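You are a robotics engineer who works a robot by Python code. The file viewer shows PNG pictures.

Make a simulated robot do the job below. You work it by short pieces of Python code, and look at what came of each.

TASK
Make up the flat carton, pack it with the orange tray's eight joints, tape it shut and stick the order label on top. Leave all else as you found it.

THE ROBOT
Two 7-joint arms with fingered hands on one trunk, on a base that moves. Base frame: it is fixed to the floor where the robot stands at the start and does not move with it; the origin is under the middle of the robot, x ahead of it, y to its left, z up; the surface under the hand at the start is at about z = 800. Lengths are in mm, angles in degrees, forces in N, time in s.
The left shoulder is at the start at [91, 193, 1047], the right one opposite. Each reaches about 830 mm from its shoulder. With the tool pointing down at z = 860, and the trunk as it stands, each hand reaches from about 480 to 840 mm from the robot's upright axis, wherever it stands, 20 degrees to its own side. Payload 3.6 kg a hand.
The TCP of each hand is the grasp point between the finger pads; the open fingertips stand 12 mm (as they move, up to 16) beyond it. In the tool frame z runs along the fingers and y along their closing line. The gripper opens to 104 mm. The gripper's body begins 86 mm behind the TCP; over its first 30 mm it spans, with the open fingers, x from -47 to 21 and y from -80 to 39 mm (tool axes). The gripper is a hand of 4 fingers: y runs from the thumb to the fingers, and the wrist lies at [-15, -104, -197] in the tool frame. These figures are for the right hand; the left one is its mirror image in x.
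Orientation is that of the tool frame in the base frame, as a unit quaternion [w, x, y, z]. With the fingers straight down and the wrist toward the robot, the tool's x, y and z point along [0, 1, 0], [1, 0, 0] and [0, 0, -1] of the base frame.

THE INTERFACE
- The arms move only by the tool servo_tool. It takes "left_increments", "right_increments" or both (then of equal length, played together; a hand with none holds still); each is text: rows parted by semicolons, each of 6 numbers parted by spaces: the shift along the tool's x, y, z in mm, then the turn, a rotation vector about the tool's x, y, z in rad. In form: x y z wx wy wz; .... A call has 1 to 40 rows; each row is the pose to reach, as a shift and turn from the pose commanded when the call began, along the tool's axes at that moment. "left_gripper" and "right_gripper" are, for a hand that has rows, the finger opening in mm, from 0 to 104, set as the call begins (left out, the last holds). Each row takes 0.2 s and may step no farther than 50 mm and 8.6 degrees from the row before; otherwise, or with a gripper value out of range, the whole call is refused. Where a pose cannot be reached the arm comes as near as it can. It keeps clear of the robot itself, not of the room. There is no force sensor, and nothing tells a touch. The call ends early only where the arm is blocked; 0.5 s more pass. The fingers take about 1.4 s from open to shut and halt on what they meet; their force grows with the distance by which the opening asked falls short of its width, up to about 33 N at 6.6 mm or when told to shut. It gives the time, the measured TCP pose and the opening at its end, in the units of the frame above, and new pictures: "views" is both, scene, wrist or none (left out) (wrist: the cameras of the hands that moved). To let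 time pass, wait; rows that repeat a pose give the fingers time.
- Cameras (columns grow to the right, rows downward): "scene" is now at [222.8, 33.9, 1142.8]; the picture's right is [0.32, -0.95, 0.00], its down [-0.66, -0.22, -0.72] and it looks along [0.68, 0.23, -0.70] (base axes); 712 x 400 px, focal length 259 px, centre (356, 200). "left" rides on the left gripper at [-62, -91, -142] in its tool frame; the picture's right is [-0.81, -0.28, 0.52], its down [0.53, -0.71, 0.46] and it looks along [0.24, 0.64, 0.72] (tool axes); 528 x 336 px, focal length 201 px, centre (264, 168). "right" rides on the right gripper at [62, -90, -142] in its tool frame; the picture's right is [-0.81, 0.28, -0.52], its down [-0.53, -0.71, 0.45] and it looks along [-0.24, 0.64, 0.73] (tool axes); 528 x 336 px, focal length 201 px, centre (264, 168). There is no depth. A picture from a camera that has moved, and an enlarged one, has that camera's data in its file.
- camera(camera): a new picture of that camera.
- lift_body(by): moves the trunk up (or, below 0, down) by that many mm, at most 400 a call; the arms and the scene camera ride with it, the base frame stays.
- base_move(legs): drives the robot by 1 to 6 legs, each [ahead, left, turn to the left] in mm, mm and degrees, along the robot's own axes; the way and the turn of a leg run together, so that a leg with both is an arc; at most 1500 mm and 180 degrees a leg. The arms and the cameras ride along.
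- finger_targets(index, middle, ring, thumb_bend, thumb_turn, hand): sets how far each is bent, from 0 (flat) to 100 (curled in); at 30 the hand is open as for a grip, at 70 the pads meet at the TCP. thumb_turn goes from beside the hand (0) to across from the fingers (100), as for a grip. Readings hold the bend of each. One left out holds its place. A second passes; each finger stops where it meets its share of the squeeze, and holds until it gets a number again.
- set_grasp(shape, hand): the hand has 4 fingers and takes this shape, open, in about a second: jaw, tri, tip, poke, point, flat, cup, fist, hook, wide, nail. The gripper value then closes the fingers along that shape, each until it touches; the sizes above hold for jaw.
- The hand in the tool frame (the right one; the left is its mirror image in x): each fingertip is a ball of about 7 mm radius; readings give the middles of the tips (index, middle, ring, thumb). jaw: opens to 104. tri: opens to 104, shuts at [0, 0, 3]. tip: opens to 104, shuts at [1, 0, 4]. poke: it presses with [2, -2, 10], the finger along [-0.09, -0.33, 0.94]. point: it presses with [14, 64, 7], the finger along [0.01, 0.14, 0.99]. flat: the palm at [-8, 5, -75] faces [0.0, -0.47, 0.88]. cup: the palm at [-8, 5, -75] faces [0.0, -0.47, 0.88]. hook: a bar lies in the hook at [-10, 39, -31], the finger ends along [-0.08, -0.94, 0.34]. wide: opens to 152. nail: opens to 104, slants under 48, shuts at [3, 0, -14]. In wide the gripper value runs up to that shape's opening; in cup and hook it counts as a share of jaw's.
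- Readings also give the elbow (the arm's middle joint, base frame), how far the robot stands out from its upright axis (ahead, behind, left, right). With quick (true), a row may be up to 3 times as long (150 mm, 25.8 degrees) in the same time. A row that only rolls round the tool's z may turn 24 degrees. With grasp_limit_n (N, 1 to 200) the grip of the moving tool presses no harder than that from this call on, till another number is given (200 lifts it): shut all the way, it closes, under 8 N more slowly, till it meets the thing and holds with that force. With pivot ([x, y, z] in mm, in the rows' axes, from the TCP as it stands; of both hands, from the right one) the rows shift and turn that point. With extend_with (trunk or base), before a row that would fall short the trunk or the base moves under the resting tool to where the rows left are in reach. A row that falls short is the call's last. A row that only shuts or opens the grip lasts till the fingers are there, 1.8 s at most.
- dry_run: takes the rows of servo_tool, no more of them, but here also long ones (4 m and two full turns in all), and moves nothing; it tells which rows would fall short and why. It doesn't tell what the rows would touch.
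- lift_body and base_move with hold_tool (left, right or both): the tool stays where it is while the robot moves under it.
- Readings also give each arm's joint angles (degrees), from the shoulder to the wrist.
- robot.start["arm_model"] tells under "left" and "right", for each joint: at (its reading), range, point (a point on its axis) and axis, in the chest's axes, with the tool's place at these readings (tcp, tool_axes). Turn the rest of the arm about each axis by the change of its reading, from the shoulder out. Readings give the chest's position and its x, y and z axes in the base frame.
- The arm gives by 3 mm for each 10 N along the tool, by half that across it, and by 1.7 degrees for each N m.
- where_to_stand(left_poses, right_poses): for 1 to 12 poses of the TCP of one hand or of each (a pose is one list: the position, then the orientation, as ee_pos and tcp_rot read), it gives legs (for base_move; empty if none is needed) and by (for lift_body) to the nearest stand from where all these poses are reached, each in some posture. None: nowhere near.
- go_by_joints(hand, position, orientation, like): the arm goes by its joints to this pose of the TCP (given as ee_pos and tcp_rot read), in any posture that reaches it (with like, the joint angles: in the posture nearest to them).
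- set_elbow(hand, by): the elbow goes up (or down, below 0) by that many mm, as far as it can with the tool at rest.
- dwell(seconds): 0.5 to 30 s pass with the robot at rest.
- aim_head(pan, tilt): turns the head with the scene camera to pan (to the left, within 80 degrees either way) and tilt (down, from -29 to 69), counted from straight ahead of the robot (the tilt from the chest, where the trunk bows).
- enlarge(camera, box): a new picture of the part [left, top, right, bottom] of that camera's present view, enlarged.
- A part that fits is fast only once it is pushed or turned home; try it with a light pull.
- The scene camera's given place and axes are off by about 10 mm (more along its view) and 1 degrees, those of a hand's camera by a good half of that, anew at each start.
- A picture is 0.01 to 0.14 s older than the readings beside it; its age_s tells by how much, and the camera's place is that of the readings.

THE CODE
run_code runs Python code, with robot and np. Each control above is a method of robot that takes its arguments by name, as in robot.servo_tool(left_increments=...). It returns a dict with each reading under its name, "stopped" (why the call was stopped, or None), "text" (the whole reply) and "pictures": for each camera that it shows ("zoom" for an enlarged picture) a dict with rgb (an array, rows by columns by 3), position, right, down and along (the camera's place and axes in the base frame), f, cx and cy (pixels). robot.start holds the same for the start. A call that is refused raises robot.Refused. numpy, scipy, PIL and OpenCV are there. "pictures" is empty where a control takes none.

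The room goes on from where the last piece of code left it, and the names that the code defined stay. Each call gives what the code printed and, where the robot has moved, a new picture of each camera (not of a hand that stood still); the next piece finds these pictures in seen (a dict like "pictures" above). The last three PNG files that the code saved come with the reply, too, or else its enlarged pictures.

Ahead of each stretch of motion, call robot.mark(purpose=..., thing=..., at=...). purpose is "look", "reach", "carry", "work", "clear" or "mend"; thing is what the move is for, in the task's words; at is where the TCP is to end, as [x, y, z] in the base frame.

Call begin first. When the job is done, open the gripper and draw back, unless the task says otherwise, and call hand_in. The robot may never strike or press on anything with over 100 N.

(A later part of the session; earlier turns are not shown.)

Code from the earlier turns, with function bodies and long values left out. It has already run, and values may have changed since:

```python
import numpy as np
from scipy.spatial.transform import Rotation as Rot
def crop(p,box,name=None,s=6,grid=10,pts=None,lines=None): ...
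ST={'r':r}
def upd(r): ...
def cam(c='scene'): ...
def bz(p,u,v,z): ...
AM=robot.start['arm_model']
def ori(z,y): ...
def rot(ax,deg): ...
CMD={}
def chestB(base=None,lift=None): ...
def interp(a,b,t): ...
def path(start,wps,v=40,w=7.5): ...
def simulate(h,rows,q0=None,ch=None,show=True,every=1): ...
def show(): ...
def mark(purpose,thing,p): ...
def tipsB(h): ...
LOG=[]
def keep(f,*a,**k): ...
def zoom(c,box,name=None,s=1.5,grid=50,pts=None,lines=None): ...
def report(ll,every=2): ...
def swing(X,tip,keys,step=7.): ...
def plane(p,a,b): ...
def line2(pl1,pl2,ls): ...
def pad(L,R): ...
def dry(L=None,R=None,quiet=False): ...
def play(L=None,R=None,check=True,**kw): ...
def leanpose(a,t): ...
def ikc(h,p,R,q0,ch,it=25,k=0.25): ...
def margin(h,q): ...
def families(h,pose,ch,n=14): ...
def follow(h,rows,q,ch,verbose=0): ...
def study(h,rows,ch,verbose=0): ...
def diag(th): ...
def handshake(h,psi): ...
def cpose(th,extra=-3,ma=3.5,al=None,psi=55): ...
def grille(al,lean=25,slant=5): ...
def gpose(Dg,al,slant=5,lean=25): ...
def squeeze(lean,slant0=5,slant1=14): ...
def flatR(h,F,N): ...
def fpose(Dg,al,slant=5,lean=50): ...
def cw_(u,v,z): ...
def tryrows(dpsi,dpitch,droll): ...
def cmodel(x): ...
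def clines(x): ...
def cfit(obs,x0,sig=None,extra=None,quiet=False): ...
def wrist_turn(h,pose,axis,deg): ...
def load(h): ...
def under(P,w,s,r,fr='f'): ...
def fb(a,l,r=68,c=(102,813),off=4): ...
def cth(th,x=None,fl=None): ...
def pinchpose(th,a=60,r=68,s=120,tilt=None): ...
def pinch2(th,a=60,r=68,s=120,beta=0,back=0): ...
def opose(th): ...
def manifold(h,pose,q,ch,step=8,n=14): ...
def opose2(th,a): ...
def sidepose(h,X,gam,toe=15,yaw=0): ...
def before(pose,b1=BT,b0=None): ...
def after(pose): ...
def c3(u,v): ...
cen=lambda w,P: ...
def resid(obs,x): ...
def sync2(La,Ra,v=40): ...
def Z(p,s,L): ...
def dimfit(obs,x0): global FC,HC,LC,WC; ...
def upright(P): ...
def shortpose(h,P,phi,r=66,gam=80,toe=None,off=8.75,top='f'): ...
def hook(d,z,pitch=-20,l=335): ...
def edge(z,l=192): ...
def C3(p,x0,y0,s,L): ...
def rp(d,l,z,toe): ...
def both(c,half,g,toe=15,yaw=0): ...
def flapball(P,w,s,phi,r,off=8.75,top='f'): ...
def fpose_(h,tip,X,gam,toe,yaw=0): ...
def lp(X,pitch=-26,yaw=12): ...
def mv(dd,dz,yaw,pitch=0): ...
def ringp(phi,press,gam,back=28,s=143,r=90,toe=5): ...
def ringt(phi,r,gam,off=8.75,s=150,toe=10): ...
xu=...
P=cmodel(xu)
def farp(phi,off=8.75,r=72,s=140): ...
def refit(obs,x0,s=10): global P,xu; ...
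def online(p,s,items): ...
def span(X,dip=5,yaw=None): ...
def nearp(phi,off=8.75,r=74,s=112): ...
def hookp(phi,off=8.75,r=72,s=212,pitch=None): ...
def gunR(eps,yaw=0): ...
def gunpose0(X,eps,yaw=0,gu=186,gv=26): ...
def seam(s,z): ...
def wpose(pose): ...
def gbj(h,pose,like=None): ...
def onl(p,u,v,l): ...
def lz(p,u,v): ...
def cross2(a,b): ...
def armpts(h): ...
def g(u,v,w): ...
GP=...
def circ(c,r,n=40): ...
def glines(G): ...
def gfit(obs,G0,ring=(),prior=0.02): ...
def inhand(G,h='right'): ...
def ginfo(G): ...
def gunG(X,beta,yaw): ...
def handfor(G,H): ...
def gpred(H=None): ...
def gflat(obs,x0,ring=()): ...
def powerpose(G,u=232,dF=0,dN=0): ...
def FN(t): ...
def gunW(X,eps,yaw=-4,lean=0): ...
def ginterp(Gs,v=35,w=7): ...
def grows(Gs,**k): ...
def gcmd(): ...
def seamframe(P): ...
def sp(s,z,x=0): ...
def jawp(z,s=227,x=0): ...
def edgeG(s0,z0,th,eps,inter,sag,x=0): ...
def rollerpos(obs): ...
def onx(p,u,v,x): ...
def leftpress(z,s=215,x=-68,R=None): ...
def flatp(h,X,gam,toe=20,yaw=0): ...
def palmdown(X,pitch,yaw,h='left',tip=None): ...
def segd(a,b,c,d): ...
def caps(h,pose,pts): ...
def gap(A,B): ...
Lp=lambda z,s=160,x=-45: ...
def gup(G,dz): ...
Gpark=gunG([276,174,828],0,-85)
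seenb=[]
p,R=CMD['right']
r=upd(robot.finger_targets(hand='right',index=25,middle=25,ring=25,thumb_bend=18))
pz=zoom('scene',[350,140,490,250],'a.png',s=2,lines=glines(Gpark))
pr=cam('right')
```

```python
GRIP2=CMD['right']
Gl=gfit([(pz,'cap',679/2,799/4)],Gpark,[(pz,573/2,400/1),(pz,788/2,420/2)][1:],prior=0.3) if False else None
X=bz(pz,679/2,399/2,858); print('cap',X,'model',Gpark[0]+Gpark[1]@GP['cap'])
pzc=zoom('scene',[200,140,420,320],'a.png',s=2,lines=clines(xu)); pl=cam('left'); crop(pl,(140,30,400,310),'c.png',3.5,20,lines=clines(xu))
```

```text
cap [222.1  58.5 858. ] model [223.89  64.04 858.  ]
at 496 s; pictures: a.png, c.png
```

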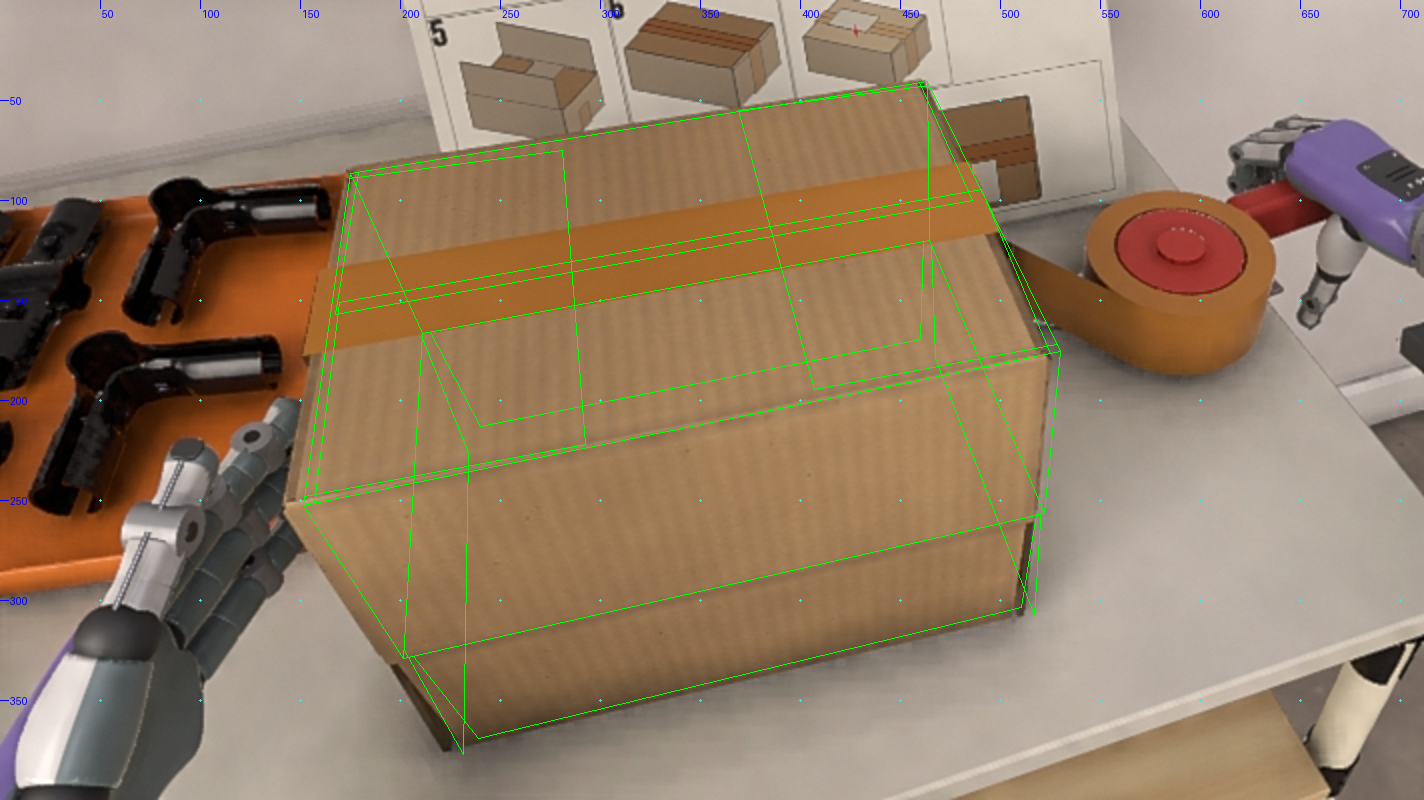

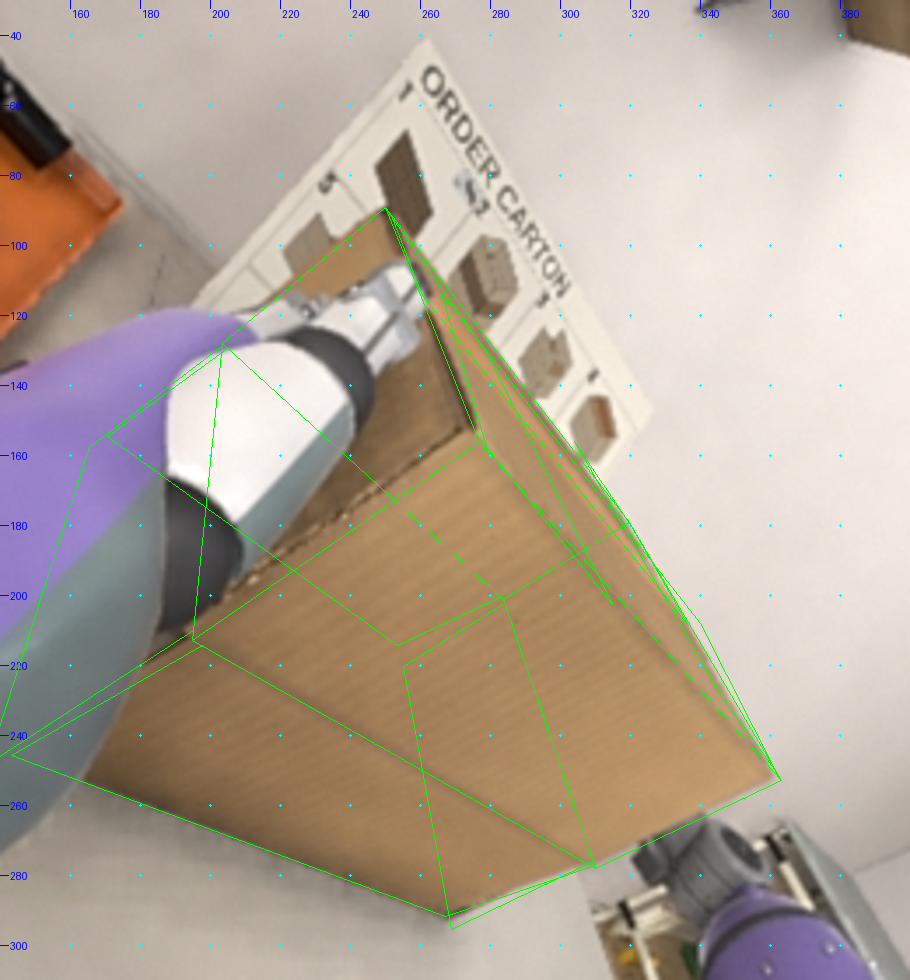

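```python
obs=Z(pzc,2,[('Af',288,505),('Df',1048,354),('Cf',922,82),('Bf',348,172),('Ar',392,663),('Dr',1034,520),('ADrA',452,746),('ADrD',1016,612)])+[(pl,k,140+u/3.5,30+v/3.5) for k,u,v in [('Af',468,430),('Bf',386,209),('Df',776,777),('Dr',590,866),('ADrD',446,914)]]
yw=refit(obs,xu); yw=np.degrees(np.arctan2(*(P['Af']-P['Df'])[[0,1]]))*-1
Cc=sum(P[k+s] for k in 'ABCD' for s in 'fr')/8; print(Cc,yw)
def bothF(c,half,g_,toe=15,yaw=0):
    u=rot([0,0,1],yaw)@np.array([0,1,0.]); c=np.array(c,float)
    return flatp('left',c+half*u,g_,toe,yaw),flatp('right',c-half*u,g_,toe,yaw)
print(both(Cc,139,0,15,yw)[0][0],bothF(Cc,139,0,15,yw)[0][0],both(Cc,139,0,15,yw)[1][0],bothF(Cc,139,0,15,yw)[1][0])
for t in LOG:
    d={ln.split(':')[0]:ln.split(':',1)[1] for ln in t.split('\n') if ':' in ln}
    if d.get('right_shape','').strip()=='flat' and d.get('left_shape','').strip()=='flat': print(d['time_s'],d['left_fingertips'],d['right_fingertips'],round(np.linalg.norm(np.array(eval(d['left_ee_pos']))-eval(d['right_ee_pos']))))
```

```text
pos [ 75.18 481.38 993.14] rot [ 3.4  90.03 -3.34] theta 89.6 front [86. 87. 90. 93.] rear [ 6. -1. -8. -1.] res mm 6.3
[('ADrA', [6.0, -1.0])]
{'Af': array([ 75., 481., 993.]), 'Bf': array([255., 467., 993.]), 'Cf': array([235., 208., 993.]), 'Df': array([ 56., 222., 993.])}
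[155.09 344.49 941.22] -4.289566355129325
[ 85.46 457.54 951.82] [ 65.78 447.4  952.22] [ 72.24 228.16 952.22] [ 51.43 256.06 952.22]
at 496 s; pictures: none, as the robot has not moved
```

```python
TOE=12
Lp0,Rp0=bothF(Cc,168,0,TOE,yw)
p,R=CMD['right']
Rr=path(CMD['right'],[(p+[0,-2,100],R,35),((p+Rp0[0])/2+[-25,-10,75],interp((p,R),Rp0,0.45)[1]),(Rp0[0]+[-5,-25,15],interp((p,R),Rp0,0.92)[1]),Rp0])
th=np.array([0,-70,-3.]); print(len(Rr))
for r in Rr: print((r[0]+r[1]@th).round(0),(r[0]+r[1]@[-10,14,-10]).round(0),(r[0]+r[1]@[-30,40,-20]).round(0))
print(dry(None,Rr,True)); o=simulate('right',Rr,every=4)
def turn(c0,c1,y0,y1,h0,w0,half,n=13,mg=14):
    L=[];R=[]
    for a in np.linspace(0,1,n+1):
        gm=90*a; t=np.radians(gm); c=np.array(c0,float)+(np.array(c1,float)-c0)*a
        c[2]=801+h0*np.cos(t)+w0*np.sin(t)+mg*(1-(2*a-1)**4)+5
        l,r=bothF(c,half,gm,TOE,y0+(y1-y0)*a); L.append(l); R.append(r)
    return L,R
L1,R1=turn(Cc,[157,340,0],yw,-2,140,92,128); L2,R2=turn([157,340,0],[160,336,0],-2,-1,92,52,128)
ql=ST['r']['left_joint angles']; qr=o[-1][0]
ol=simulate('left',L1,ql,every=4); orr=simulate('right',R1,qr,every=4)
ol=simulate('left',L2,ql,every=4); orr=simulate('right',R2,qr,every=4)
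```

```text
16
[237. -64. 771.] [302. -59. 825.] [322. -75. 849.]
[237. -65. 805.] [302. -60. 859.] [322. -76. 882.]
[237. -66. 838.] [302. -60. 892.] [322. -76. 915.]
[212. -39. 849.] [278. -40. 901.] [299. -58. 922.]
[186. -13. 860.] [254. -19. 910.] [275. -40. 928.]
[161.  13. 872.] [230.   1. 919.] [252. -21. 934.]
[135.  39. 884.] [206.  22. 928.] [228.  -2. 939.]
[110.  65. 897.] [182.  43. 936.] [204.  18. 945.]
[ 85.  91. 911.] [158.  65. 945.] [180.  39. 949.]
[ 67. 115. 918.] [141.  85. 947.] [164.  59. 948.]
[ 50. 138. 927.] [125. 106. 950.] [147.  80. 947.]
[ 32. 162. 935.] [108. 127. 952.] [130. 102. 945.]
[ 15. 184. 944.] [ 91. 148. 954.] [113. 124. 944.]
[ -2. 207. 953.] [ 74. 170. 957.] [ 96. 147. 943.]
[-20. 228. 963.] [ 57. 192. 959.] [ 78. 171. 942.]
[-15. 254. 952.] [ 62. 218. 942.] [ 83. 199. 922.]
True
0 [295. -51. 809.] err 0 0 q [ 49.  41.  -3.  58. 102. -30. -69.] elb [-166.  -18.  960.] wr [ 104. -109.  911.]
4 [246.  -8. 897.] err 0 0 q [ 34.  58.  -5.  87.  96. -22. -26.] elb [-228.  -82. 1008.] wr [ 61. -90. 993.]
8 [148.  81. 939.] err 0 0 q [ -0.  66.  14. 113. 101. -10.   3.] elb [-304. -111. 1050.] wr [ -26.  -41. 1008.]
12 [ 81. 165. 958.] err 0 0 q [ -9.  56.  15. 127. 108.  -6.  13.] elb [-354.  -88. 1018.] wr [-87.  19. 982.]
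15 [ 52. 232. 952.] err 0 0 q [ -5.  40.   3. 130. 112.  -6.  13.] elb [-381.  -30.  954.] wr [-115.   83.  937.]
0 [ 67. 431. 957.] err 0 0 q [ 25.  43. -27. 124.  62.  -7.  65.] elb [-314.  767.  932.] wr [-76. 603. 942.]
4 [  82.  428. 1040.] err 0 0 q [ 41.  28. -11. 137.  52. -68. 103.] elb [-234.  710.  905.] wr [ -52.  597. 1099.]
8 [ 116.  424. 1059.] err 0 0 q [ 65.  25. -16. 123.  64. -95. 124.] elb [-129.  700.  958.] wr [  24.  589. 1178.]
12 [ 159.  420. 1016.] err 0 0 q [  77.   19.  -22.   95.   72. -106.  129.] elb [-80. 670. 992.] wr [ 132.  582. 1168.]
13 [171. 420. 992.] err 0 0 q [  78.   17.  -24.   86.   73. -107.  128.] elb [-73. 661. 997.] wr [ 161.  580. 1147.]
0 [ 55. 272. 957.] err 0 0 q [  5.  54. -17. 133. 113.  14.  14.] elb [-323.  -70.  982.] wr [-112.  123.  942.]
4 [  72.  268. 1040.] err 16 6 q [ 145.   83. -144.  141.  157.   24.   29.] elb [-209. -124. 1175.] wr [ -67.  105. 1069.]
8 [ 108.  264. 1059.] err 0 0 q [ 166.   74. -141.  132.   87.  -30.  142.] elb [-184. -109. 1233.] wr [  -1.  109. 1178.]
12 [ 153.  260. 1016.] err 0 0 q [ 150.   58. -132.  105.  133.  -45.  116.] elb [-109.  -64. 1249.] wr [ 114.  101. 1168.]
13 [165. 260. 992.] err 0 0 q [ 144.   54. -130.   97.  140.  -50.  112.] elb [ -86.  -48. 1240.] wr [ 145.  100. 1148.]
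0 [ 65. 423. 909.] err 0 0 q [ 26.  42. -35. 118.  61.   2.  60.] elb [-315.  761.  927.] wr [-84. 589. 894.]
4 [ 82. 421. 979.] err 0 0 q [ 30.  20. -10. 134.  46. -63.  91.] elb [-283.  669.  877.] wr [ -58.  586. 1038.]
8 [116. 419. 999.] err 0 0 q [ 54.  18. -13. 123.  54. -94. 115.] elb [-167.  664.  913.] wr [  20.  581. 1118.]
12 [161. 416. 971.] err 0 0 q [  69.   13.  -16.   95.   62. -108.  123.] elb [-99. 641. 957.] wr [ 130.  577. 1123.]
13 [172. 416. 952.] err 0 0 q [  72.   12.  -17.   86.   63. -109.  122.] elb [-87. 633. 967.] wr [ 160.  577. 1107.]
0 [ 60. 263. 909.] err 0 0 q [  1.  30.  -2. 122. 110. -15.   5.] elb [-376.   20.  914.] wr [-101.  108.  894.]
4 [ 77. 261. 979.] err 0 0 q [ 114.   83. -120.  139.  161.   24.   20.] elb [-209. -123. 1151.] wr [ -72.  105. 1037.]
8 [112. 259. 999.] err 0 0 q [ 156.   72. -144.  129.   79.  -21.  142.] elb [-168. -105. 1220.] wr [   8.  101. 1118.]
12 [158. 256. 971.] err 0 0 q [ 143.   57. -132.  102.  134.  -41.  110.] elb [ -97.  -60. 1230.] wr [ 121.   96. 1123.]
13 [170. 256. 952.] err 0 0 q [ 137.   53. -130.   93.  140.  -48.  106.] elb [ -76.  -44. 1220.] wr [ 152.   96. 1108.]
at 496 s; pictures: scene
```

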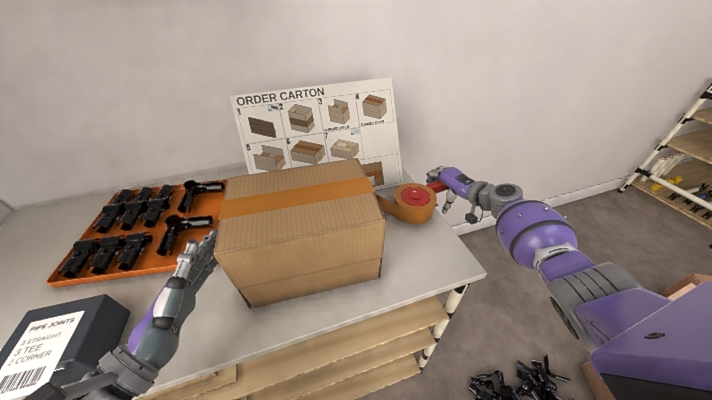

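```python
def turn(c0,c1,y0,y1,h0,w0,half,n=13,mg=14,ease=lambda a:a):
    L=[];R=[]
    for a in np.linspace(0,1,n+1):
        gm=90*a; t=np.radians(gm); c=np.array(c0,float)+(np.array(c1,float)-c0)*ease(a)
        c[2]=801+h0*np.cos(t)+w0*np.sin(t)+mg*(1-(2*a-1)**4)+5
        l,r=bothF(c,half,gm,TOE,y0+(y1-y0)*a); L.append(l); R.append(r)
    return L,R
CM=[198,342,0]
L1,R1=turn(Cc,CM,yw,0,140,92,128,ease=lambda a:min(1,np.sin(np.pi/2*min(1,a*2.6)))); L2,R2=turn(CM,[160,336,0],0,-1,92,52,128,ease=lambda a:a**2.5)
print(dry(None,Rr+[bothF(Cc,128,0,TOE,yw)[1]]+R1))
print(dry([bothF(Cc,128,0,TOE,yw)[0]]+L1,None))
ch=chestB()
o=follow('right',Rr+[bothF(Cc,128,0,TOE,yw)[1]]+R1,np.array(ST['r']['right_joint angles']),ch,verbose=2)
print(robot.start['arm_model']['right'].keys() if isinstance(robot.start['arm_model']['right'],dict) else '')
```

```text
every row is in reach
True
every row is in reach
True
   0 [295. -51. 809.] err 0 0 q [ 49.  41.  -2.  58. 102. -30. -69.] elb [-166.  -18.  959.] wr [ 104. -109.  911.]
   2 [295. -52. 876.] err 0 0 q [ 48.  50.  -7.  70.  94. -28. -48.] elb [-179.  -52.  989.] wr [ 104. -111.  977.]
   4 [246.  -8. 897.] err 0 0 q [ 34.  57.  -3.  87.  94. -24. -25.] elb [-228.  -78. 1002.] wr [ 61. -90. 993.]
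   6 [197.  37. 918.] err 0 0 q [ 18.  61.   5. 101.  95. -19.  -8.] elb [-270.  -95. 1018.] wr [  18.  -67. 1003.]
   8 [148.  81. 939.] err 0 0 q [  2.  61.  15. 113.  95. -15.   7.] elb [-309. -100. 1028.] wr [ -26.  -41. 1008.]
   10 [115. 123. 948.] err 0 0 q [ -3.  56.  17. 120.  96. -14.  15.] elb [-335.  -89. 1014.] wr [-56. -14. 996.]
   12 [ 81. 165. 958.] err 0 0 q [ -7.  51.  16. 127.  98. -11.  22.] elb [-361.  -73.  997.] wr [-87.  19. 982.]
   14 [ 47. 207. 967.] err 0 0 q [-10.  44.  12. 133.  99.  -9.  25.] elb [-389.  -47.  976.] wr [-120.   58.  966.]
   16 [ 55. 272. 952.] err 0 0 q [  6.  54. -18. 132. 108.  15.  19.] elb [-320.  -72.  984.] wr [-112.  123.  937.]
   18 [ 71. 270. 985.] err 0 0 q [ 19.  69. -28. 138. 136.  25.   9.] elb [-265. -107. 1044.] wr [-96. 121. 989.]
   20 [ 101.  268. 1026.] err 0 0 q [ 130.   80. -129.  140.  161.   29.   22.] elb [-194. -119. 1168.] wr [ -58.  116. 1067.]
   22 [ 123.  265. 1050.] err 12 8 q [ 150.   74. -144.  132.  161.   17.   39.] elb [-172. -109. 1203.] wr [ -15.  104. 1087.]
   24 [ 141.  264. 1060.] err 0 0 q [ 160.   71. -138.  127.   80.  -23.  142.] elb [-167. -102. 1234.] wr [  21.  107. 1166.]
   26 [ 162.  263. 1055.] err 0 0 q [ 150.   66. -125.  115.  109.  -36.  124.] elb [-138.  -88. 1233.] wr [  73.  104. 1185.]
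   28 [ 185.  262. 1034.] err 0 0 q [ 137.   60. -114.  100.  123.  -49.  117.] elb [-101.  -66. 1218.] wr [ 132.  102. 1181.]
   30 [209. 262. 992.] err 0 0 q [ 126.   51. -106.   82.  131.  -63.  112.] elb [ -59.  -32. 1192.] wr [ 194.  101. 1148.]
dict_keys(['at', 'range', 'point', 'axis', 'slides', 'tcp', 'tool_axes'])
at 496 s; pictures: scene
```

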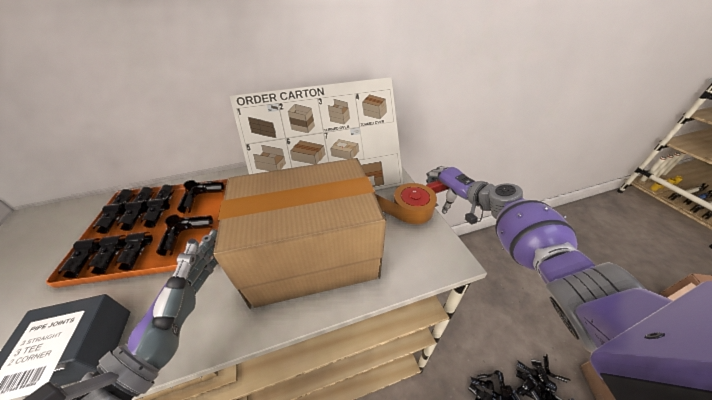

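```python
print(np.round(AM['right']['range']))
def turn(c0,c1,y0,y1,h0,w0,half,g0=0,toe=12,n=13,mg=14,ease=lambda a:a):
    L=[];R=[]
    for a in np.linspace(0,1,n+1):
        t=np.radians(90*a); c=np.array(c0,float)+(np.array(c1,float)-c0)*ease(a)
        c[2]=801+h0*np.cos(t)+w0*np.sin(t)+mg*(1-(2*a-1)**4)+5
        l,r=bothF(c,half,g0+90*a,toe,y0+(y1-y0)*a); L.append(l); R.append(r)
    return L,R
def trial(g0,toe,dm,ch):
    CM=[dm,342,0]
    Lp0,Rp0=bothF(Cc,166,g0,toe,yw); Ls,Rs=bothF(Cc,128,g0,toe,yw)
    p,R=CMD['right']
    Rr=path(CMD['right'],[(p+[0,-2,100],R,35),((p+Rp0[0])/2+[-25,-10,75],interp((p,R),Rp0,0.45)[1]),(Rp0[0]+[-5,-25,15],interp((p,R),Rp0,0.92)[1]),Rp0,Rs])
    Lr=path(CMD['left'],[Lp0,Ls])
    L1,R1=turn(Cc,CM,yw,0,140,92,128,g0,toe,ease=lambda a:np.sin(np.pi/2*min(1,a*2.6))); L2,R2=turn(CM,[160,336,0],0,-1,92,52,128,g0,toe,ease=lambda a:a**2.5)
    bk=[bothF([dm,342,895],150,g0+90*a,toe,0) for a in np.linspace(1,0,13)]
    for h,rows,n0 in (('left',Lr+L1+[b[0] for b in bk]+L2,len(Lr)),('right',Rr+R1+[b[1] for b in bk]+R2,len(Rr))):
        o=simulate(h,rows,ch=ch,show=False); Q=np.array([x[0] for x in o])[n0-1:]
        print(g0,toe,dm,h,'err %.0f'%max(x[1] for x in o),'q6 %.0f..%.0f'%(Q[:,5].min(),Q[:,5].max()),'q4max %.0f'%Q[:,3].max(),'step',np.abs(np.diff(Q,axis=0)).max(0).round(0),'start',Q[0].round(0))
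for g0,toe,dm in [(0,22,190),(8,22,190),(12,18,180),(12,25,180),(15,20,175)]: trial(g0,toe,dm,chestB())
```

```text
[[ -66.  170.]
 [ -23.  147.]
 [-147.  147.]
 [   2.  144.]
 [-164.  164.]
 [-115.  115.]
 [-172.  172.]]
0 22 190 left err 0 q6 -80..22 q4max 125 step [ 9.  5. 12. 10.  9. 14.  7.] start [ 58.  64. -67. 117.  49.  16.  94.]
0 22 190 right err 2 q6 -59..7 q4max 134 step [107.  20. 104.   9.  75.  14.  86.] start [  1.  43.   0. 127. 122. -15.   6.]
8 22 190 left err 0 q6 -81..11 q4max 125 step [15.  6. 10. 12. 14. 10.  6.] start [ 60.  66. -64. 122.  49.   7. 103.]
8 22 190 right err 4 q6 -69..9 q4max 135 step [110.  19. 107.  11.  76.  15.  87.] start [  1.  59.  -5. 131. 115.  -2.  27.]
12 18 180 left err 0 q6 -97..-5 q4max 130 step [ 8.  7.  6. 12.  5. 14.  8.] start [ 40.  57. -38. 126.  59. -11.  90.]
12 18 180 right err 15 q6 -72..37 q4max 139 step [118.   8. 114.  11.  66.  21.  80.] start [ 12.  75. -23. 136. 126.  17.  27.]
12 25 180 left err 29 q6 -76..10 q4max 124 step [37.  9. 52. 30. 50. 58. 60.] start [ 75.  69. -79. 121.  39.  10. 121.]
12 25 180 right err 45 q6 -74..38 q4max 134 step [18. 17. 21. 11. 87. 39. 84.] start [  1.  62.  -2. 131. 117.  -7.  33.]
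15 20 175 left err 0 q6 -92..-3 q4max 129 step [ 7.  6.  5. 13.  9. 11.  5.] start [ 54.  64. -52. 126.  56.  -6. 102.]
15 20 175 right err 0 q6 -75..32 q4max 139 step [32. 12. 37. 11. 65. 13. 57.] start [ 16.  80. -26. 136. 122.  16.  37.]
at 496 s; pictures: none, as the robot has not moved
```

```python
ch=chestB()
for g_,c,q0 in [(0,[155,344,945],[0,25,5,125,70,-25,50]),(10,[155,344,945],[0,25,5,125,70,-25,50]),(35,[190,342,988],[40,30,-10,130,60,-60,100]),(100,[185,342,898],[70,20,-20,85,70,-100,120])]:
    pose=bothF(c,128,g_,18,-2)[1]; print('gam',g_)
    for q,pts in manifold('right',pose,q0,ch,n=6): print('  ',q.round(0),pts[3].round(0))
```

```text
gam 0
   [  3.  52.  -7. 128. 169.  -6. -38.] [-332.  -68.  981.]
   [  2.  51.  -6. 128. 158.  -6. -27.] [-335.  -64.  977.]
   [  2.  49.  -5. 128. 146.  -7. -16.] [-338.  -60.  973.]
   [  2.  48.  -4. 128. 135.  -8.  -5.] [-342.  -55.  967.]
   [  2.  45.  -2. 128. 123. -10.   5.] [-347.  -46.  959.]
   [  2.  41.  -0. 128. 112. -14.  15.] [-355.  -32.  947.]
   [  2.  35.   3. 128. 103. -20.  22.] [-364.   -8.  929.]
   [  3.  27.   8. 128.  96. -29.  25.] [-372.   29.  907.]
   [  5.  17.  13. 128.  91. -39.  26.] [-375.   74.  887.]
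   [  7.   8.  18. 128.  87. -50.  26.] [-369.  122.  872.]
   [ 11.  -1.  23. 128.  83. -60.  25.] [-356.  171.  864.]
   [ 15. -10.  30. 128.  79. -71.  23.] [-337.  217.  862.]
   [ 21. -18.  36. 128.  76. -81.  21.] [-311.  258.  867.]
gam 10
   [ 29. -23.  41. 133.  64. -94.  34.] [-271.  283.  875.]
   [ 23. -15.  34. 133.  67. -85.  38.] [-299.  245.  863.]
   [ 18.  -7.  28. 133.  70. -75.  42.] [-323.  200.  859.]
   [ 13.   2.  23. 133.  73. -65.  45.] [-343.  152.  862.]
   [ 10.  12.  18. 133.  75. -54.  49.] [-355.  102.  873.]
   [  7.  22.  13. 133.  76. -43.  53.] [-360.   52.  892.]
   [  4.  32.   9. 133.  76. -33.  57.] [-358.    6.  917.]
   [  3.  41.   5. 133.  75. -23.  62.] [-349.  -34.  947.]
   [  2.  49.   1. 133.  71. -15.  70.] [-336.  -62.  974.]
   [  3.  54.  -2. 133.  63. -10.  80.] [-326.  -77.  993.]
   [  3.  57.  -3. 133.  53.  -7.  91.] [-320.  -85. 1003.]
   [  3.  59.  -4. 133.  42.  -6. 103.] [-316.  -90. 1010.]
   [  3.  60.  -5. 133.  31.  -5. 114.] [-313.  -93. 1015.]
gam 35
   [  56.  -13.   35.  133.   43. -120.   72.] [-130.  244.  909.]
   [  51.   -6.   29.  133.   49. -113.   79.] [-146.  204.  893.]
   [  47.    3.   24.  133.   55. -105.   86.] [-164.  159.  884.]
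   [ 43.  12.  19. 133.  60. -96.  92.] [-180.  111.  884.]
   [ 40.  22.  15. 133.  64. -86.  97.] [-195.   63.  895.]
   [ 38.  32.  11. 133.  67. -76. 101.] [-208.   15.  915.]
   [ 36.  42.   6. 133.  69. -66. 106.] [-218.  -27.  945.]
   [ 35.  52.   1. 133.  71. -56. 110.] [-223.  -64.  983.]
   [ 35.  62.  -4. 133.  72. -46. 114.] [-225.  -92. 1026.]
   [ 38.  71. -12. 133.  72. -37. 118.] [-224. -110. 1068.]
   [ 45.  77. -21. 133.  72. -30. 122.] [-222. -119. 1099.]
   [ 54.  80. -32. 133.  71. -26. 125.] [-219. -122. 1119.]
   [ 64.  82. -44. 133.  70. -24. 127.] [-217. -124. 1132.]
gam 100
   [  84.   -4.   35.   74.   16. -138.   97.] [ -19.  204. 1016.]
   [  82.   -0.   28.   74.   27. -136.  104.] [ -24.  185. 1006.]
   [  80.    4.   21.   74.   39. -133.  110.] [-29. 163. 998.]
   [  78.    9.   13.   74.   50. -129.  116.] [-34. 138. 994.]
   [  77.   15.    6.   74.   60. -124.  120.] [-39. 112. 994.]
   [  77.   21.   -3.   74.   70. -118.  123.] [ -45.   84. 1000.]
   [  78.   27.  -12.   74.   79. -112.  125.] [ -50.   57. 1010.]
   [  80.   33.  -22.   74.   88. -105.  126.] [ -53.   33. 1026.]
   [ 83.  38. -32.  74.  96. -99. 126.] [ -56.   12. 1045.]
   [ 88.  43. -43.  74. 104. -93. 125.] [ -58.   -4. 1066.]
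   [ 93.  46. -55.  74. 111. -87. 123.] [ -59.  -16. 1088.]
   [100.  49. -66.  74. 118. -83. 121.] [ -59.  -23. 1110.]
   [106.  50. -78.  74. 124. -78. 118.] [ -58.  -28. 1131.]
at 496 s; pictures: none, as the robot has not moved
```

```python
TOE=15
Lp0,Rp0=bothF(Cc,162,0,TOE,yw)
p,R=CMD['right']
Rr=path(CMD['right'],[(p+[0,-2,105],R,35),((p+Rp0[0])/2+[-15,-10,78],interp((p,R),Rp0,0.45)[1]),(Rp0[0]+[0,-30,15],interp((p,R),Rp0,0.92)[1]),Rp0])
Lr=path(CMD['left'],[Lp0],10)
mark('reach','carton',Rp0[0])
play(Lr,Rr)
upd(robot.set_grasp(shape='flat',hand='right')); show(); print(ST['r']['right_bend'],ST['r']['right_fingertips'])
```

```text
left [ 66.55 470.24 951.7 ] off [-0.96 -0.1  -0.52] 0.2 deg w 0.0 q [ 41.  63. -49. 120.  56.  12.  84.] elb [-278.  832. 1015.]
right [ 48.79 231.73 952.3 ] off [-0.92 -1.4   0.08] 0.3 deg w 95.8 q [ -4.  41.   4. 129. 120. -10.   6.] elb [-379.  -33.  952.]
base [-372.05  367.71    3.7 ] lift 127.0 t 500.9
[3.0, 3.0, 3.0, 33.0, 17.0] [[10.3, 94.6, -22.3], [-10.2, 102.6, -15.1], [-31.7, 93.8, -19.9], [48.1, 51.7, -46.5]]
at 501 s; pictures: scene, right, left
```

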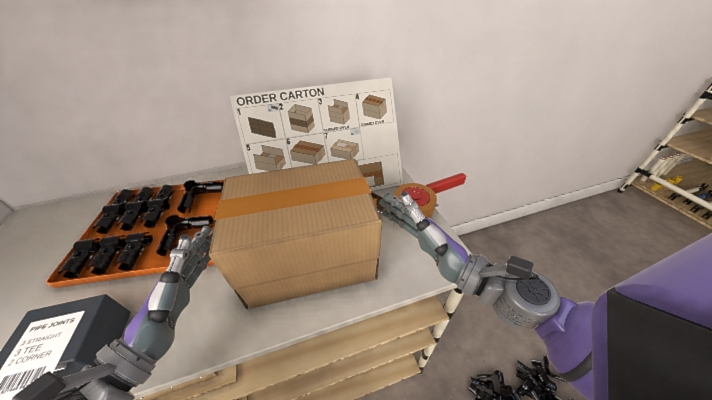

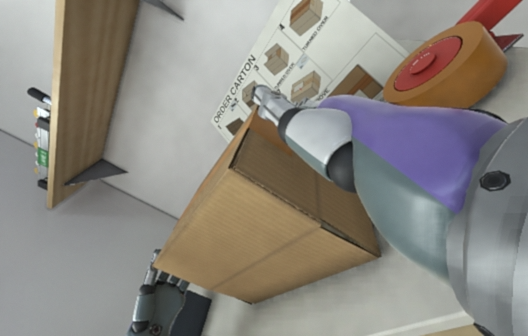

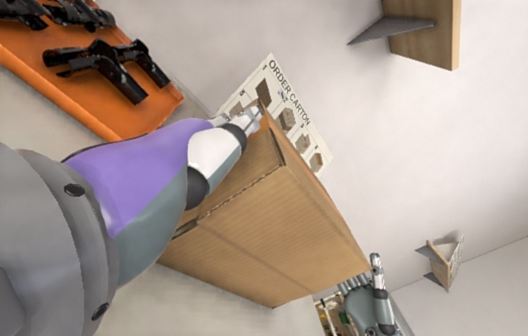

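```python
mark('reach','carton',Rp0[0])
keep(robot.set_elbow,hand='right',by=-52); keep(robot.set_elbow,hand='left',by=-105); show()
pzc=zoom('scene',[190,140,410,320],'a.png',s=2,lines=clines(xu)); pl=cam('left'); pr=cam('right'); crop(pl,(140,50,400,320),'c.png',3.5,20,lines=clines(xu)); crop(pr,(140,70,400,320),'b.png',3.5,20,lines=clines(xu))
```

```text
cmd of right changed by [-0.35  1.24 -0.9 ] 0.3 deg
  cmd of left changed by [ 0.95 -0.47  1.17] 0.2 deg
left [ 66.51 470.34 951.5 ] off [-0.95  0.47 -1.17] 0.2 deg w 0.0 q [ 26.  52. -27. 120. -36.   9. 169.] elb [-307.  802.  968.]
right [ 49.45 231.96 952.5 ] off [ 0.25 -1.22  0.55] 0.3 deg w 95.8 q [ -1.  22.  13. 129.  95. -29.  24.] elb [-395.   49.  903.]
base [-372.05  367.71    3.7 ] lift 127.0 t 504.0
at 504 s; pictures: scene, a.png, c.png, b.png
```

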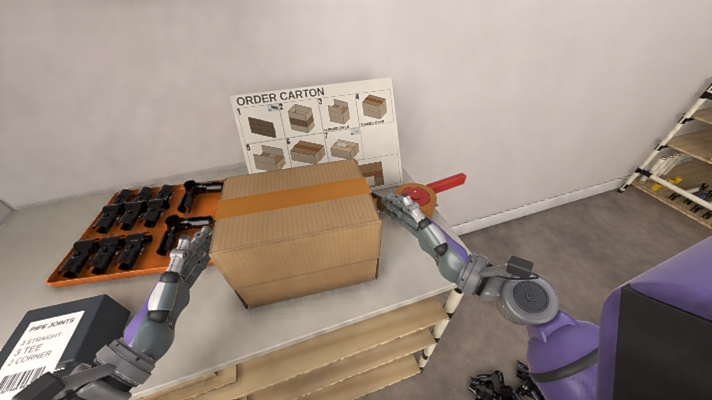

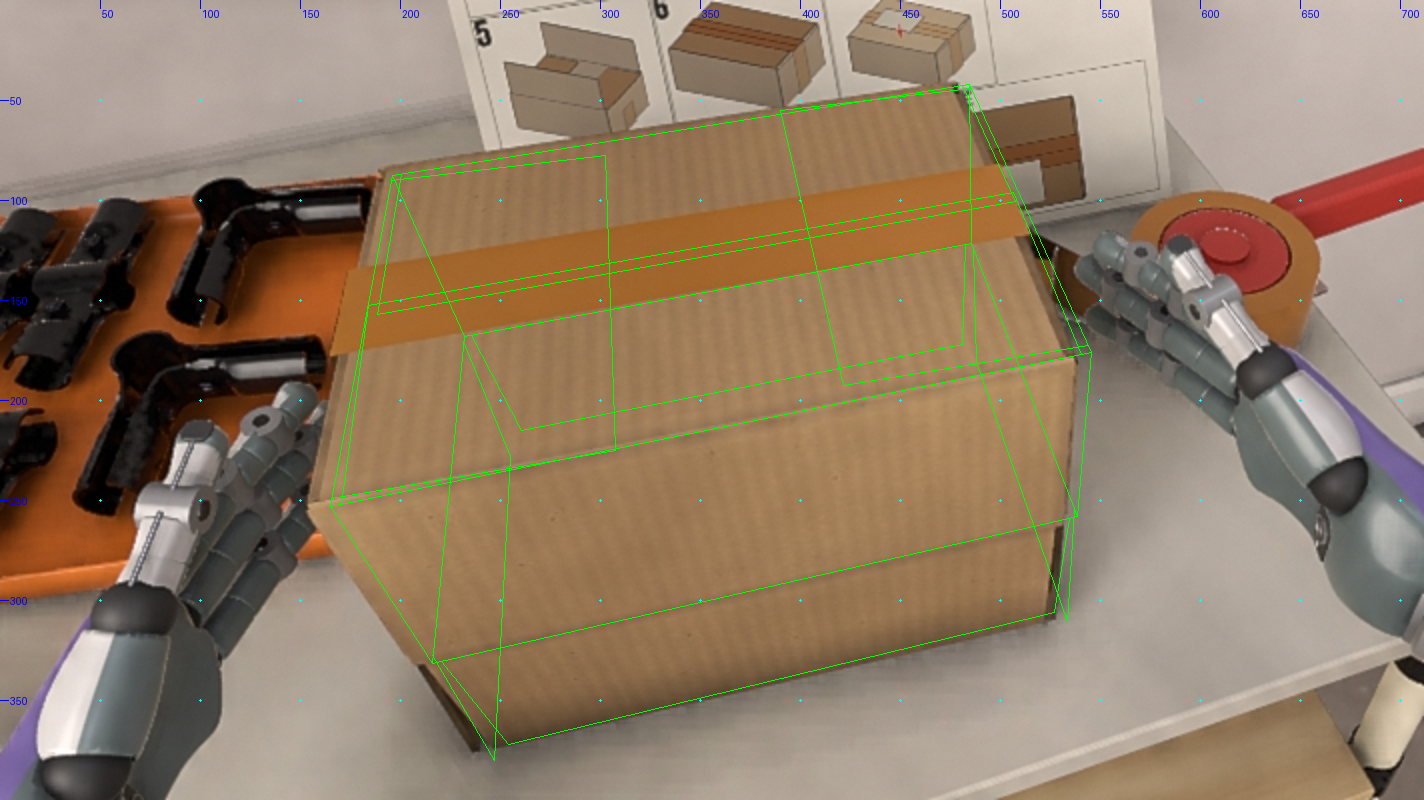

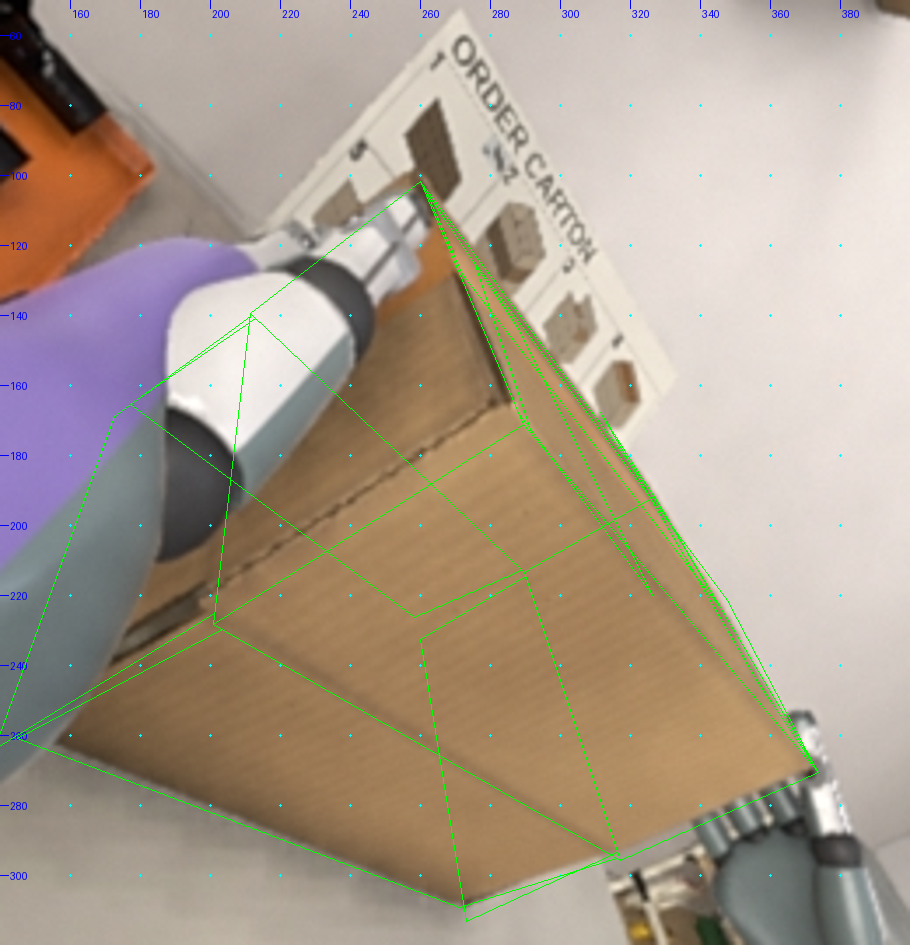

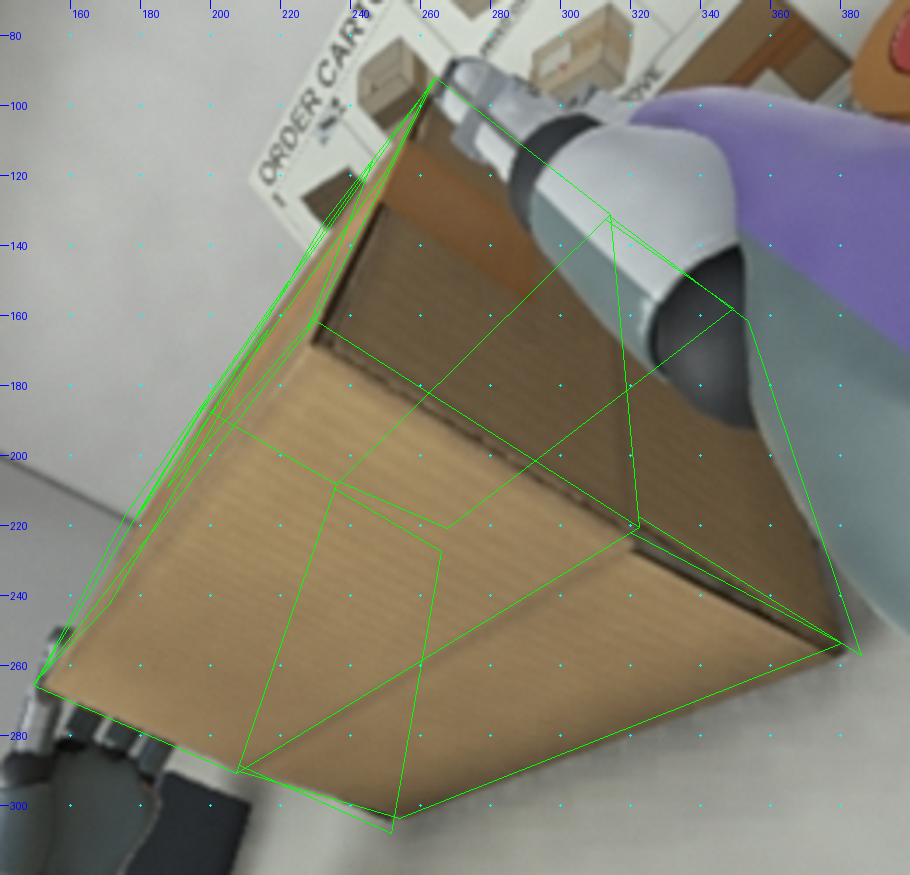

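```python
mark('mend','carton',Lp0[0])
keep(robot.set_elbow,hand='left',by=46); show()
obs=Z(pzc,2,[('Af',310,505),('Df',1076,359),('Cf',957,85),('Bf',384,169),('Ar',417,663),('Dr',1066,525),('ADrA',478,747),('ADrD',1048,617)])+[(pl,k,140+u/3.5,50+v/3.5) for k,u,v in [('Af',502,402),('Df',812,768),('Dr',610,854),('ADrD',461,906),('Ar',203,600)]]+[(pr,k,140+u/3.5,70+v/3.5) for k,u,v in [('Df',316,343),('Af',40,685),('Dr',635,546),('ADrA',392,819),('ADrD',840,657)]]
refit(obs,xu); yw=-np.degrees(np.arctan2(*(P['Af']-P['Df'])[[0,1]]))
Cc=sum(P[k+s] for k in 'ABCD' for s in 'fr')/8; print(Cc,yw)
CM=[190,344,0]
Ls,Rs=bothF(Cc,127,0,TOE,yw)
L1,R1=turn(Cc,CM,yw,0,140,92,127,0,TOE,ease=lambda a:np.sin(np.pi/2*min(1,a*2.6)))
Lq,Rq=sync2([bothF(Cc,143,0,TOE,yw)[0],Ls+(6,)],[bothF(Cc,143,0,TOE,yw)[1],Rs+(6,)],20)
simulate('left',Lq+L1,every=2); simulate('right',Rq+R1,every=2);
```

```text
left [ 66.58 470.15 951.5 ] off [-0.88  0.28 -1.17] 0.4 deg w 0.0 q [ 37.  60. -43. 120.  44.  10.  95.] elb [-282.  829. 1004.]
right [ 49.54 232.   952.3 ] off [ 0.34 -1.19  0.35] 0.3 deg w 95.8 q [ -1.  22.  13. 129.  94. -29.  24.] elb [-395.   49.  903.]
base [-372.05  367.71    3.7 ] lift 127.0 t 505.8
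pos [ 78.77 486.86 992.7 ] rot [ 4.03 89.85 -3.7 ] theta 89.9 front [86. 87. 90. 93.] rear [ 4. -1. -8. -1.] res mm 8.4
[('ADrA', [8.0, -0.0]), ('ADrD', [-6.0, 2.0]), ('ADrD', [-5.0, 0.0])]
{'Af': array([ 79., 487., 993.]), 'Bf': array([258., 471., 993.]), 'Cf': array([236., 212., 992.]), 'Df': array([ 56., 228., 992.])}
[157.35 349.65 940.91] -4.92154877596177
0 [ 68. 464. 952.] err 0 0 q [ 37.  59. -43. 120.  43.   9.  94.] elb [-282.  823. 1000.] wr [-64. 643. 937.]
2 [ 69. 452. 952.] err 0 0 q [ 37.  57. -43. 120.  43.   7.  93.] elb [-280.  816.  990.] wr [-62. 633. 937.]
4 [ 68. 442. 952.] err 0 0 q [ 36.  55. -41. 121.  43.   4.  92.] elb [-281.  808.  979.] wr [-63. 622. 937.]
6 [ 80. 439. 985.] err 0 0 q [ 38.  54. -34. 127.  48. -11.  96.] elb [-274.  807.  978.] wr [-54. 619. 988.]
8 [ 103.  435. 1027.] err 0 0 q [ 49.  51. -30. 130.  55. -35. 107.] elb [-232.  800.  983.] wr [ -28.  612. 1065.]
10 [ 121.  432. 1051.] err 0 0 q [ 62.  48. -31. 127.  64. -53. 116.] elb [-185.  792. 1001.] wr [   1.  607. 1122.]
12 [ 137.  430. 1061.] err 0 0 q [ 73.  44. -34. 120.  73. -67. 123.] elb [-145.  779. 1020.] wr [  36.  603. 1161.]
14 [ 157.  429. 1057.] err 0 0 q [ 81.  39. -37. 109.  81. -77. 127.] elb [-112.  760. 1035.] wr [  80.  599. 1180.]
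16 [ 179.  428. 1036.] err 0 0 q [ 86.  34. -40.  95.  86. -84. 128.] elb [ -86.  737. 1044.] wr [ 131.  597. 1175.]
18 [201. 428. 995.] err 0 0 q [ 89.  28. -43.  78.  90. -90. 126.] elb [ -65.  707. 1048.] wr [ 186.  596. 1141.]
0 [ 51. 246. 952.] err 0 0 q [ -0.  22.  10. 130.  90. -27.  27.] elb [-393.   49.  903.] wr [-109.   90.  937.]
2 [ 53. 264. 952.] err 0 0 q [  1.  21.   7. 131.  84. -26.  31.] elb [-390.   56.  898.] wr [-108.  108.  937.]
4 [ 54. 274. 952.] err 0 0 q [  1.  20.   5. 131.  80. -26.  33.] elb [-388.   63.  895.] wr [-107.  119.  937.]
6 [ 66. 272. 985.] err 0 0 q [  7.  19.   9. 137.  61. -38.  61.] elb [-360.   65.  885.] wr [-94. 115. 988.]
8 [  92.  267. 1027.] err 0 0 q [ 23.  22.  11. 140.  55. -63.  88.] elb [-279.   55.  881.] wr [ -61.  108. 1065.]
10 [ 112.  264. 1051.] err 0 0 q [ 38.  28.   9. 136.  59. -80. 105.] elb [-203.   35.  904.] wr [ -26.  103. 1122.]
12 [ 131.  262. 1061.] err 0 0 q [ 51.  31.   5. 128.  65. -92. 116.] elb [-149.   26.  934.] wr [  16.   98. 1161.]
14 [ 153.  261. 1057.] err 0 0 q [  61.   31.   -1.  116.   71. -100.  122.] elb [-110.   28.  960.] wr [  67.   95. 1180.]
16 [ 176.  260. 1036.] err 0 0 q [  68.   30.   -6.  102.   74. -106.  124.] elb [-82.  39. 980.] wr [ 125.   92. 1175.]
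18 [201. 260. 995.] err 0 0 q [  74.   27.  -11.   84.   75. -109.  122.] elb [-61.  55. 994.] wr [ 186.   92. 1141.]
at 506 s; pictures: scene
```

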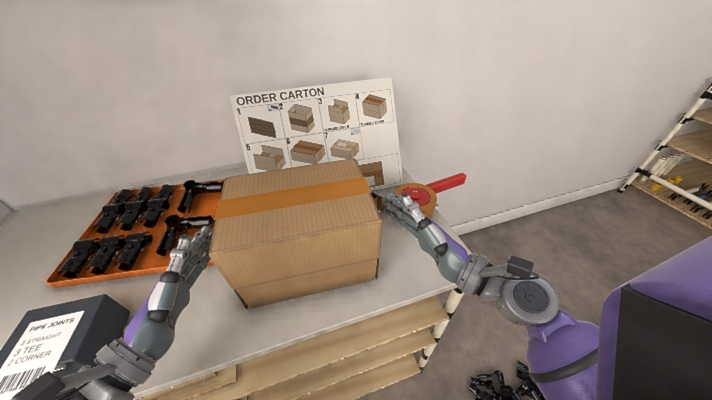

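```python
mark('reach','carton',Rs[0])
play(Lq,Rq); show(); print(load('left'),load('right')); print(tipsB('left'),tipsB('right'),sep='\n'); print(ST['r']['left_fingertips'],ST['r']['right_fingertips'])
```

```text
Traceback (most recent call last):
  File "code300", line 2, in <module>
    play(Lq,Rq); show(); print(load('left'),load('right')); print(tipsB('left'),tipsB('right'),sep='\n'); print(ST['r']['left_fingertips'],ST['r']['right_fingertips'])
                 ~~~~^^
  File "code19", line 65, in show
    p,R=meas(h); d=p-CMD[h][0]
        ~~~~^^^
  File "code19", line 11, in meas
    r=r or ST['r']; return W2B(r[h+'_ee_pos']),RB.T@Rq(r[h+'_tcp_rot']).as_matrix()
                                                    ~~^^^^^^^^^^^^^^^^^
TypeError: 'list' object is not callable
at 507 s; pictures: scene, right, left
```

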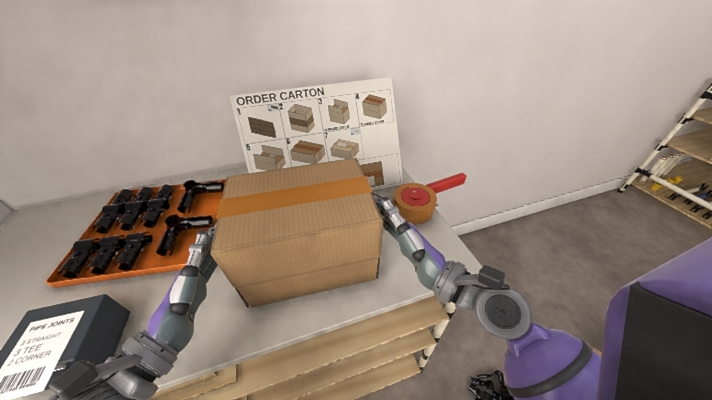

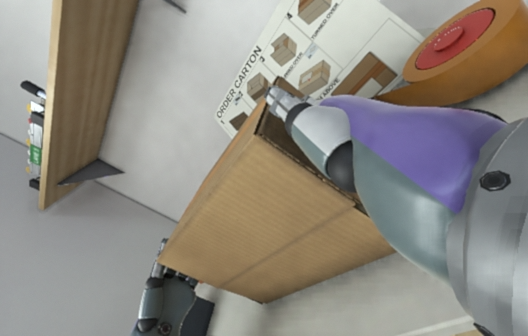

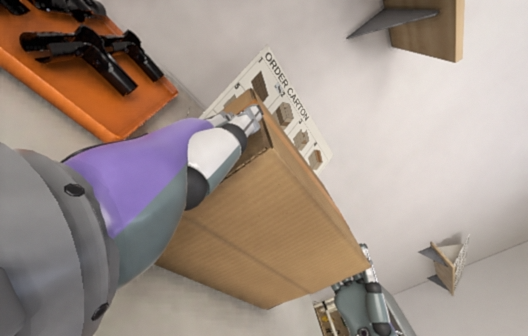

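```python
def Rq(q): return Rot.from_quat([q[1],q[2],q[3],q[0]])
show(); print(load('left'),load('right')); print(tipsB('left'),tipsB('right'),sep='\n'); print(ST['r']['left_fingertips'],ST['r']['right_fingertips'])
import types
used=set()
def names(c):
    s=set(c.co_names)
    for k in c.co_consts:
        if isinstance(k,types.CodeType): s|=names(k)
    return s
gl_=globals()
for k,v in list(gl_.items()):
    if isinstance(v,types.FunctionType) and v.__globals__ is gl_: used|=names(v.__code__)
print(sorted((k,type(gl_[k]).__name__) for k in used if k in gl_ and not isinstance(gl_[k],(types.FunctionType,types.ModuleType))))
```

```text
left [ 69.74 445.14 950.6 ] off [ 1.58  3.56 -1.31] 1.4 deg w 0.0 q [ 34.  54. -39. 121.  43.   3.  91.] elb [-291.  805.  974.]
right [ 53.56 270.43 952.8 ] off [-0.19 -3.89  0.89] 1.4 deg w 0.0 q [  1.  19.   6. 132.  78. -25.  34.] elb [-391.   67.  897.]
base [-372.05  367.71    3.7 ] lift 127.0 t 507.3
[0.03 0.15 0.83] [-0.07 -0.07 -0.84]
[[161.66 487.22 962.04]
 [173.4  486.2  938.88]
 [163.41 487.18 917.23]
 [117.03 501.23 991.75]]
[[136.9  211.62 964.98]
 [148.64 211.37 943.21]
 [138.57 213.3  919.88]
 [ 91.39 206.42 993.1 ]]
[[-11.8, 97.6, -26.2], [11.3, 109.1, -23.2], [33.0, 99.5, -25.8], [-41.3, 55.8, -47.5]] [[11.9, 98.2, -27.7], [-9.9, 109.3, -24.0], [-33.2, 99.1, -25.5], [40.1, 57.1, -47.8]]
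[('A0_', 'int'), ('AM', 'dict'), ('AT', 'ndarray'), ('BH', 'float'), ('BT', 'ndarray'), ('BW', 'float'), ('CAL', 'dict'), ('CMD', 'dict'), ('CO', 'ndarray'), ('CY', 'float'), ('Cc', 'ndarray'), ('DOWN', 'ndarray'), ('E0', 'ndarray'), ('FC', 'float'), ('G0', 'tuple'), ('GP', 'dict'), ('HC', 'float'), ('HP', 'ndarray'), ('Hn', 'tuple'), ('KN', 'list'), ('LC', 'float'), ('LL', 'float'), ('LOG', 'list'), ('O_B', 'ndarray'), ('P', 'dict'), ('PT', 'dict'), ('RB', 'ndarray'), ('RCY', 'ndarray'), ('RL', 'ndarray'), ('Rj', 'ndarray'), ('Rl', 'ndarray'), ('Rl2', 'ndarray'), ('Rot', 'type'), ('S0', 'ndarray'), ('ST', 'dict'), ('SY', 'float'), ('Sn', 'ndarray'), ('St', 'ndarray'), ('T', 'ndarray'), ('TC', 'ndarray'), ('TF', 'dict'), ('TH', 'float64'), ('TH0', 'float64'), ('TJ', 'ndarray'), ('TM', 'dict'), ('TW', 'ndarray'), ('UP', 'ndarray'), ('V', 'dict'), ('WC', 'float'), ('WR', 'dict'), ('WW', 'float'), ('X0', 'ndarray'), ('c0', 'ndarray'), ('cF', 'ndarray'), ('cR', 'ndarray'), ('cR_', 'ndarray'), ('cu', 'ndarray'), ('cw', 'ndarray'), ('ft', 'ndarray'), ('lf', 'ndarray'), ('ltm', 'ndarray'), ('pL', 'ndarray'), ('rf', 'ndarray'), ('rng', 'Generator'), ('robot', 'Robot'), ('thumb', 'ndarray'), ('tipR', 'ndarray'), ('tr', 'ndarray'), ('ty', 'ndarray'), ('x', 'int'), ('xu', 'ndarray'), ('yw', 'float64')]
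at 507 s; pictures: none, as the robot has not moved
```

```python
CMID=[194,344,0]
La,Ra=turn(Cc,CMID,yw,0,140,92,127,0,TOE,n=14,ease=lambda a:np.sin(np.pi/2*min(1,a*3.2)))
mark('work','carton',Ra[-1][0])
play(La,Ra); show(); print(load('left'),load('right'))
ps=cam('scene'); crop(ps,(130,80,530,360),'a.png',3,20)
```

```text
left [206.17 432.83 995.2 ] off [1.51 4.04 0.77] 1.8 deg w 96.1 q [ 91.  28. -45.  76.  90. -91. 125.] elb [ -64.  705. 1053.]
right [206.04 255.18 993.  ] off [ 1.04 -4.88 -1.76] 2.1 deg w 0.0 q [  78.   35.  -23.   82.   83. -102.  123.] elb [ -62.   23. 1020.]
base [-372.05  367.71    3.7 ] lift 127.0 t 510.8
[1.08 0.05 0.02] [-1.21  0.19  0.03]
at 511 s; pictures: scene, right, left, a.png
```

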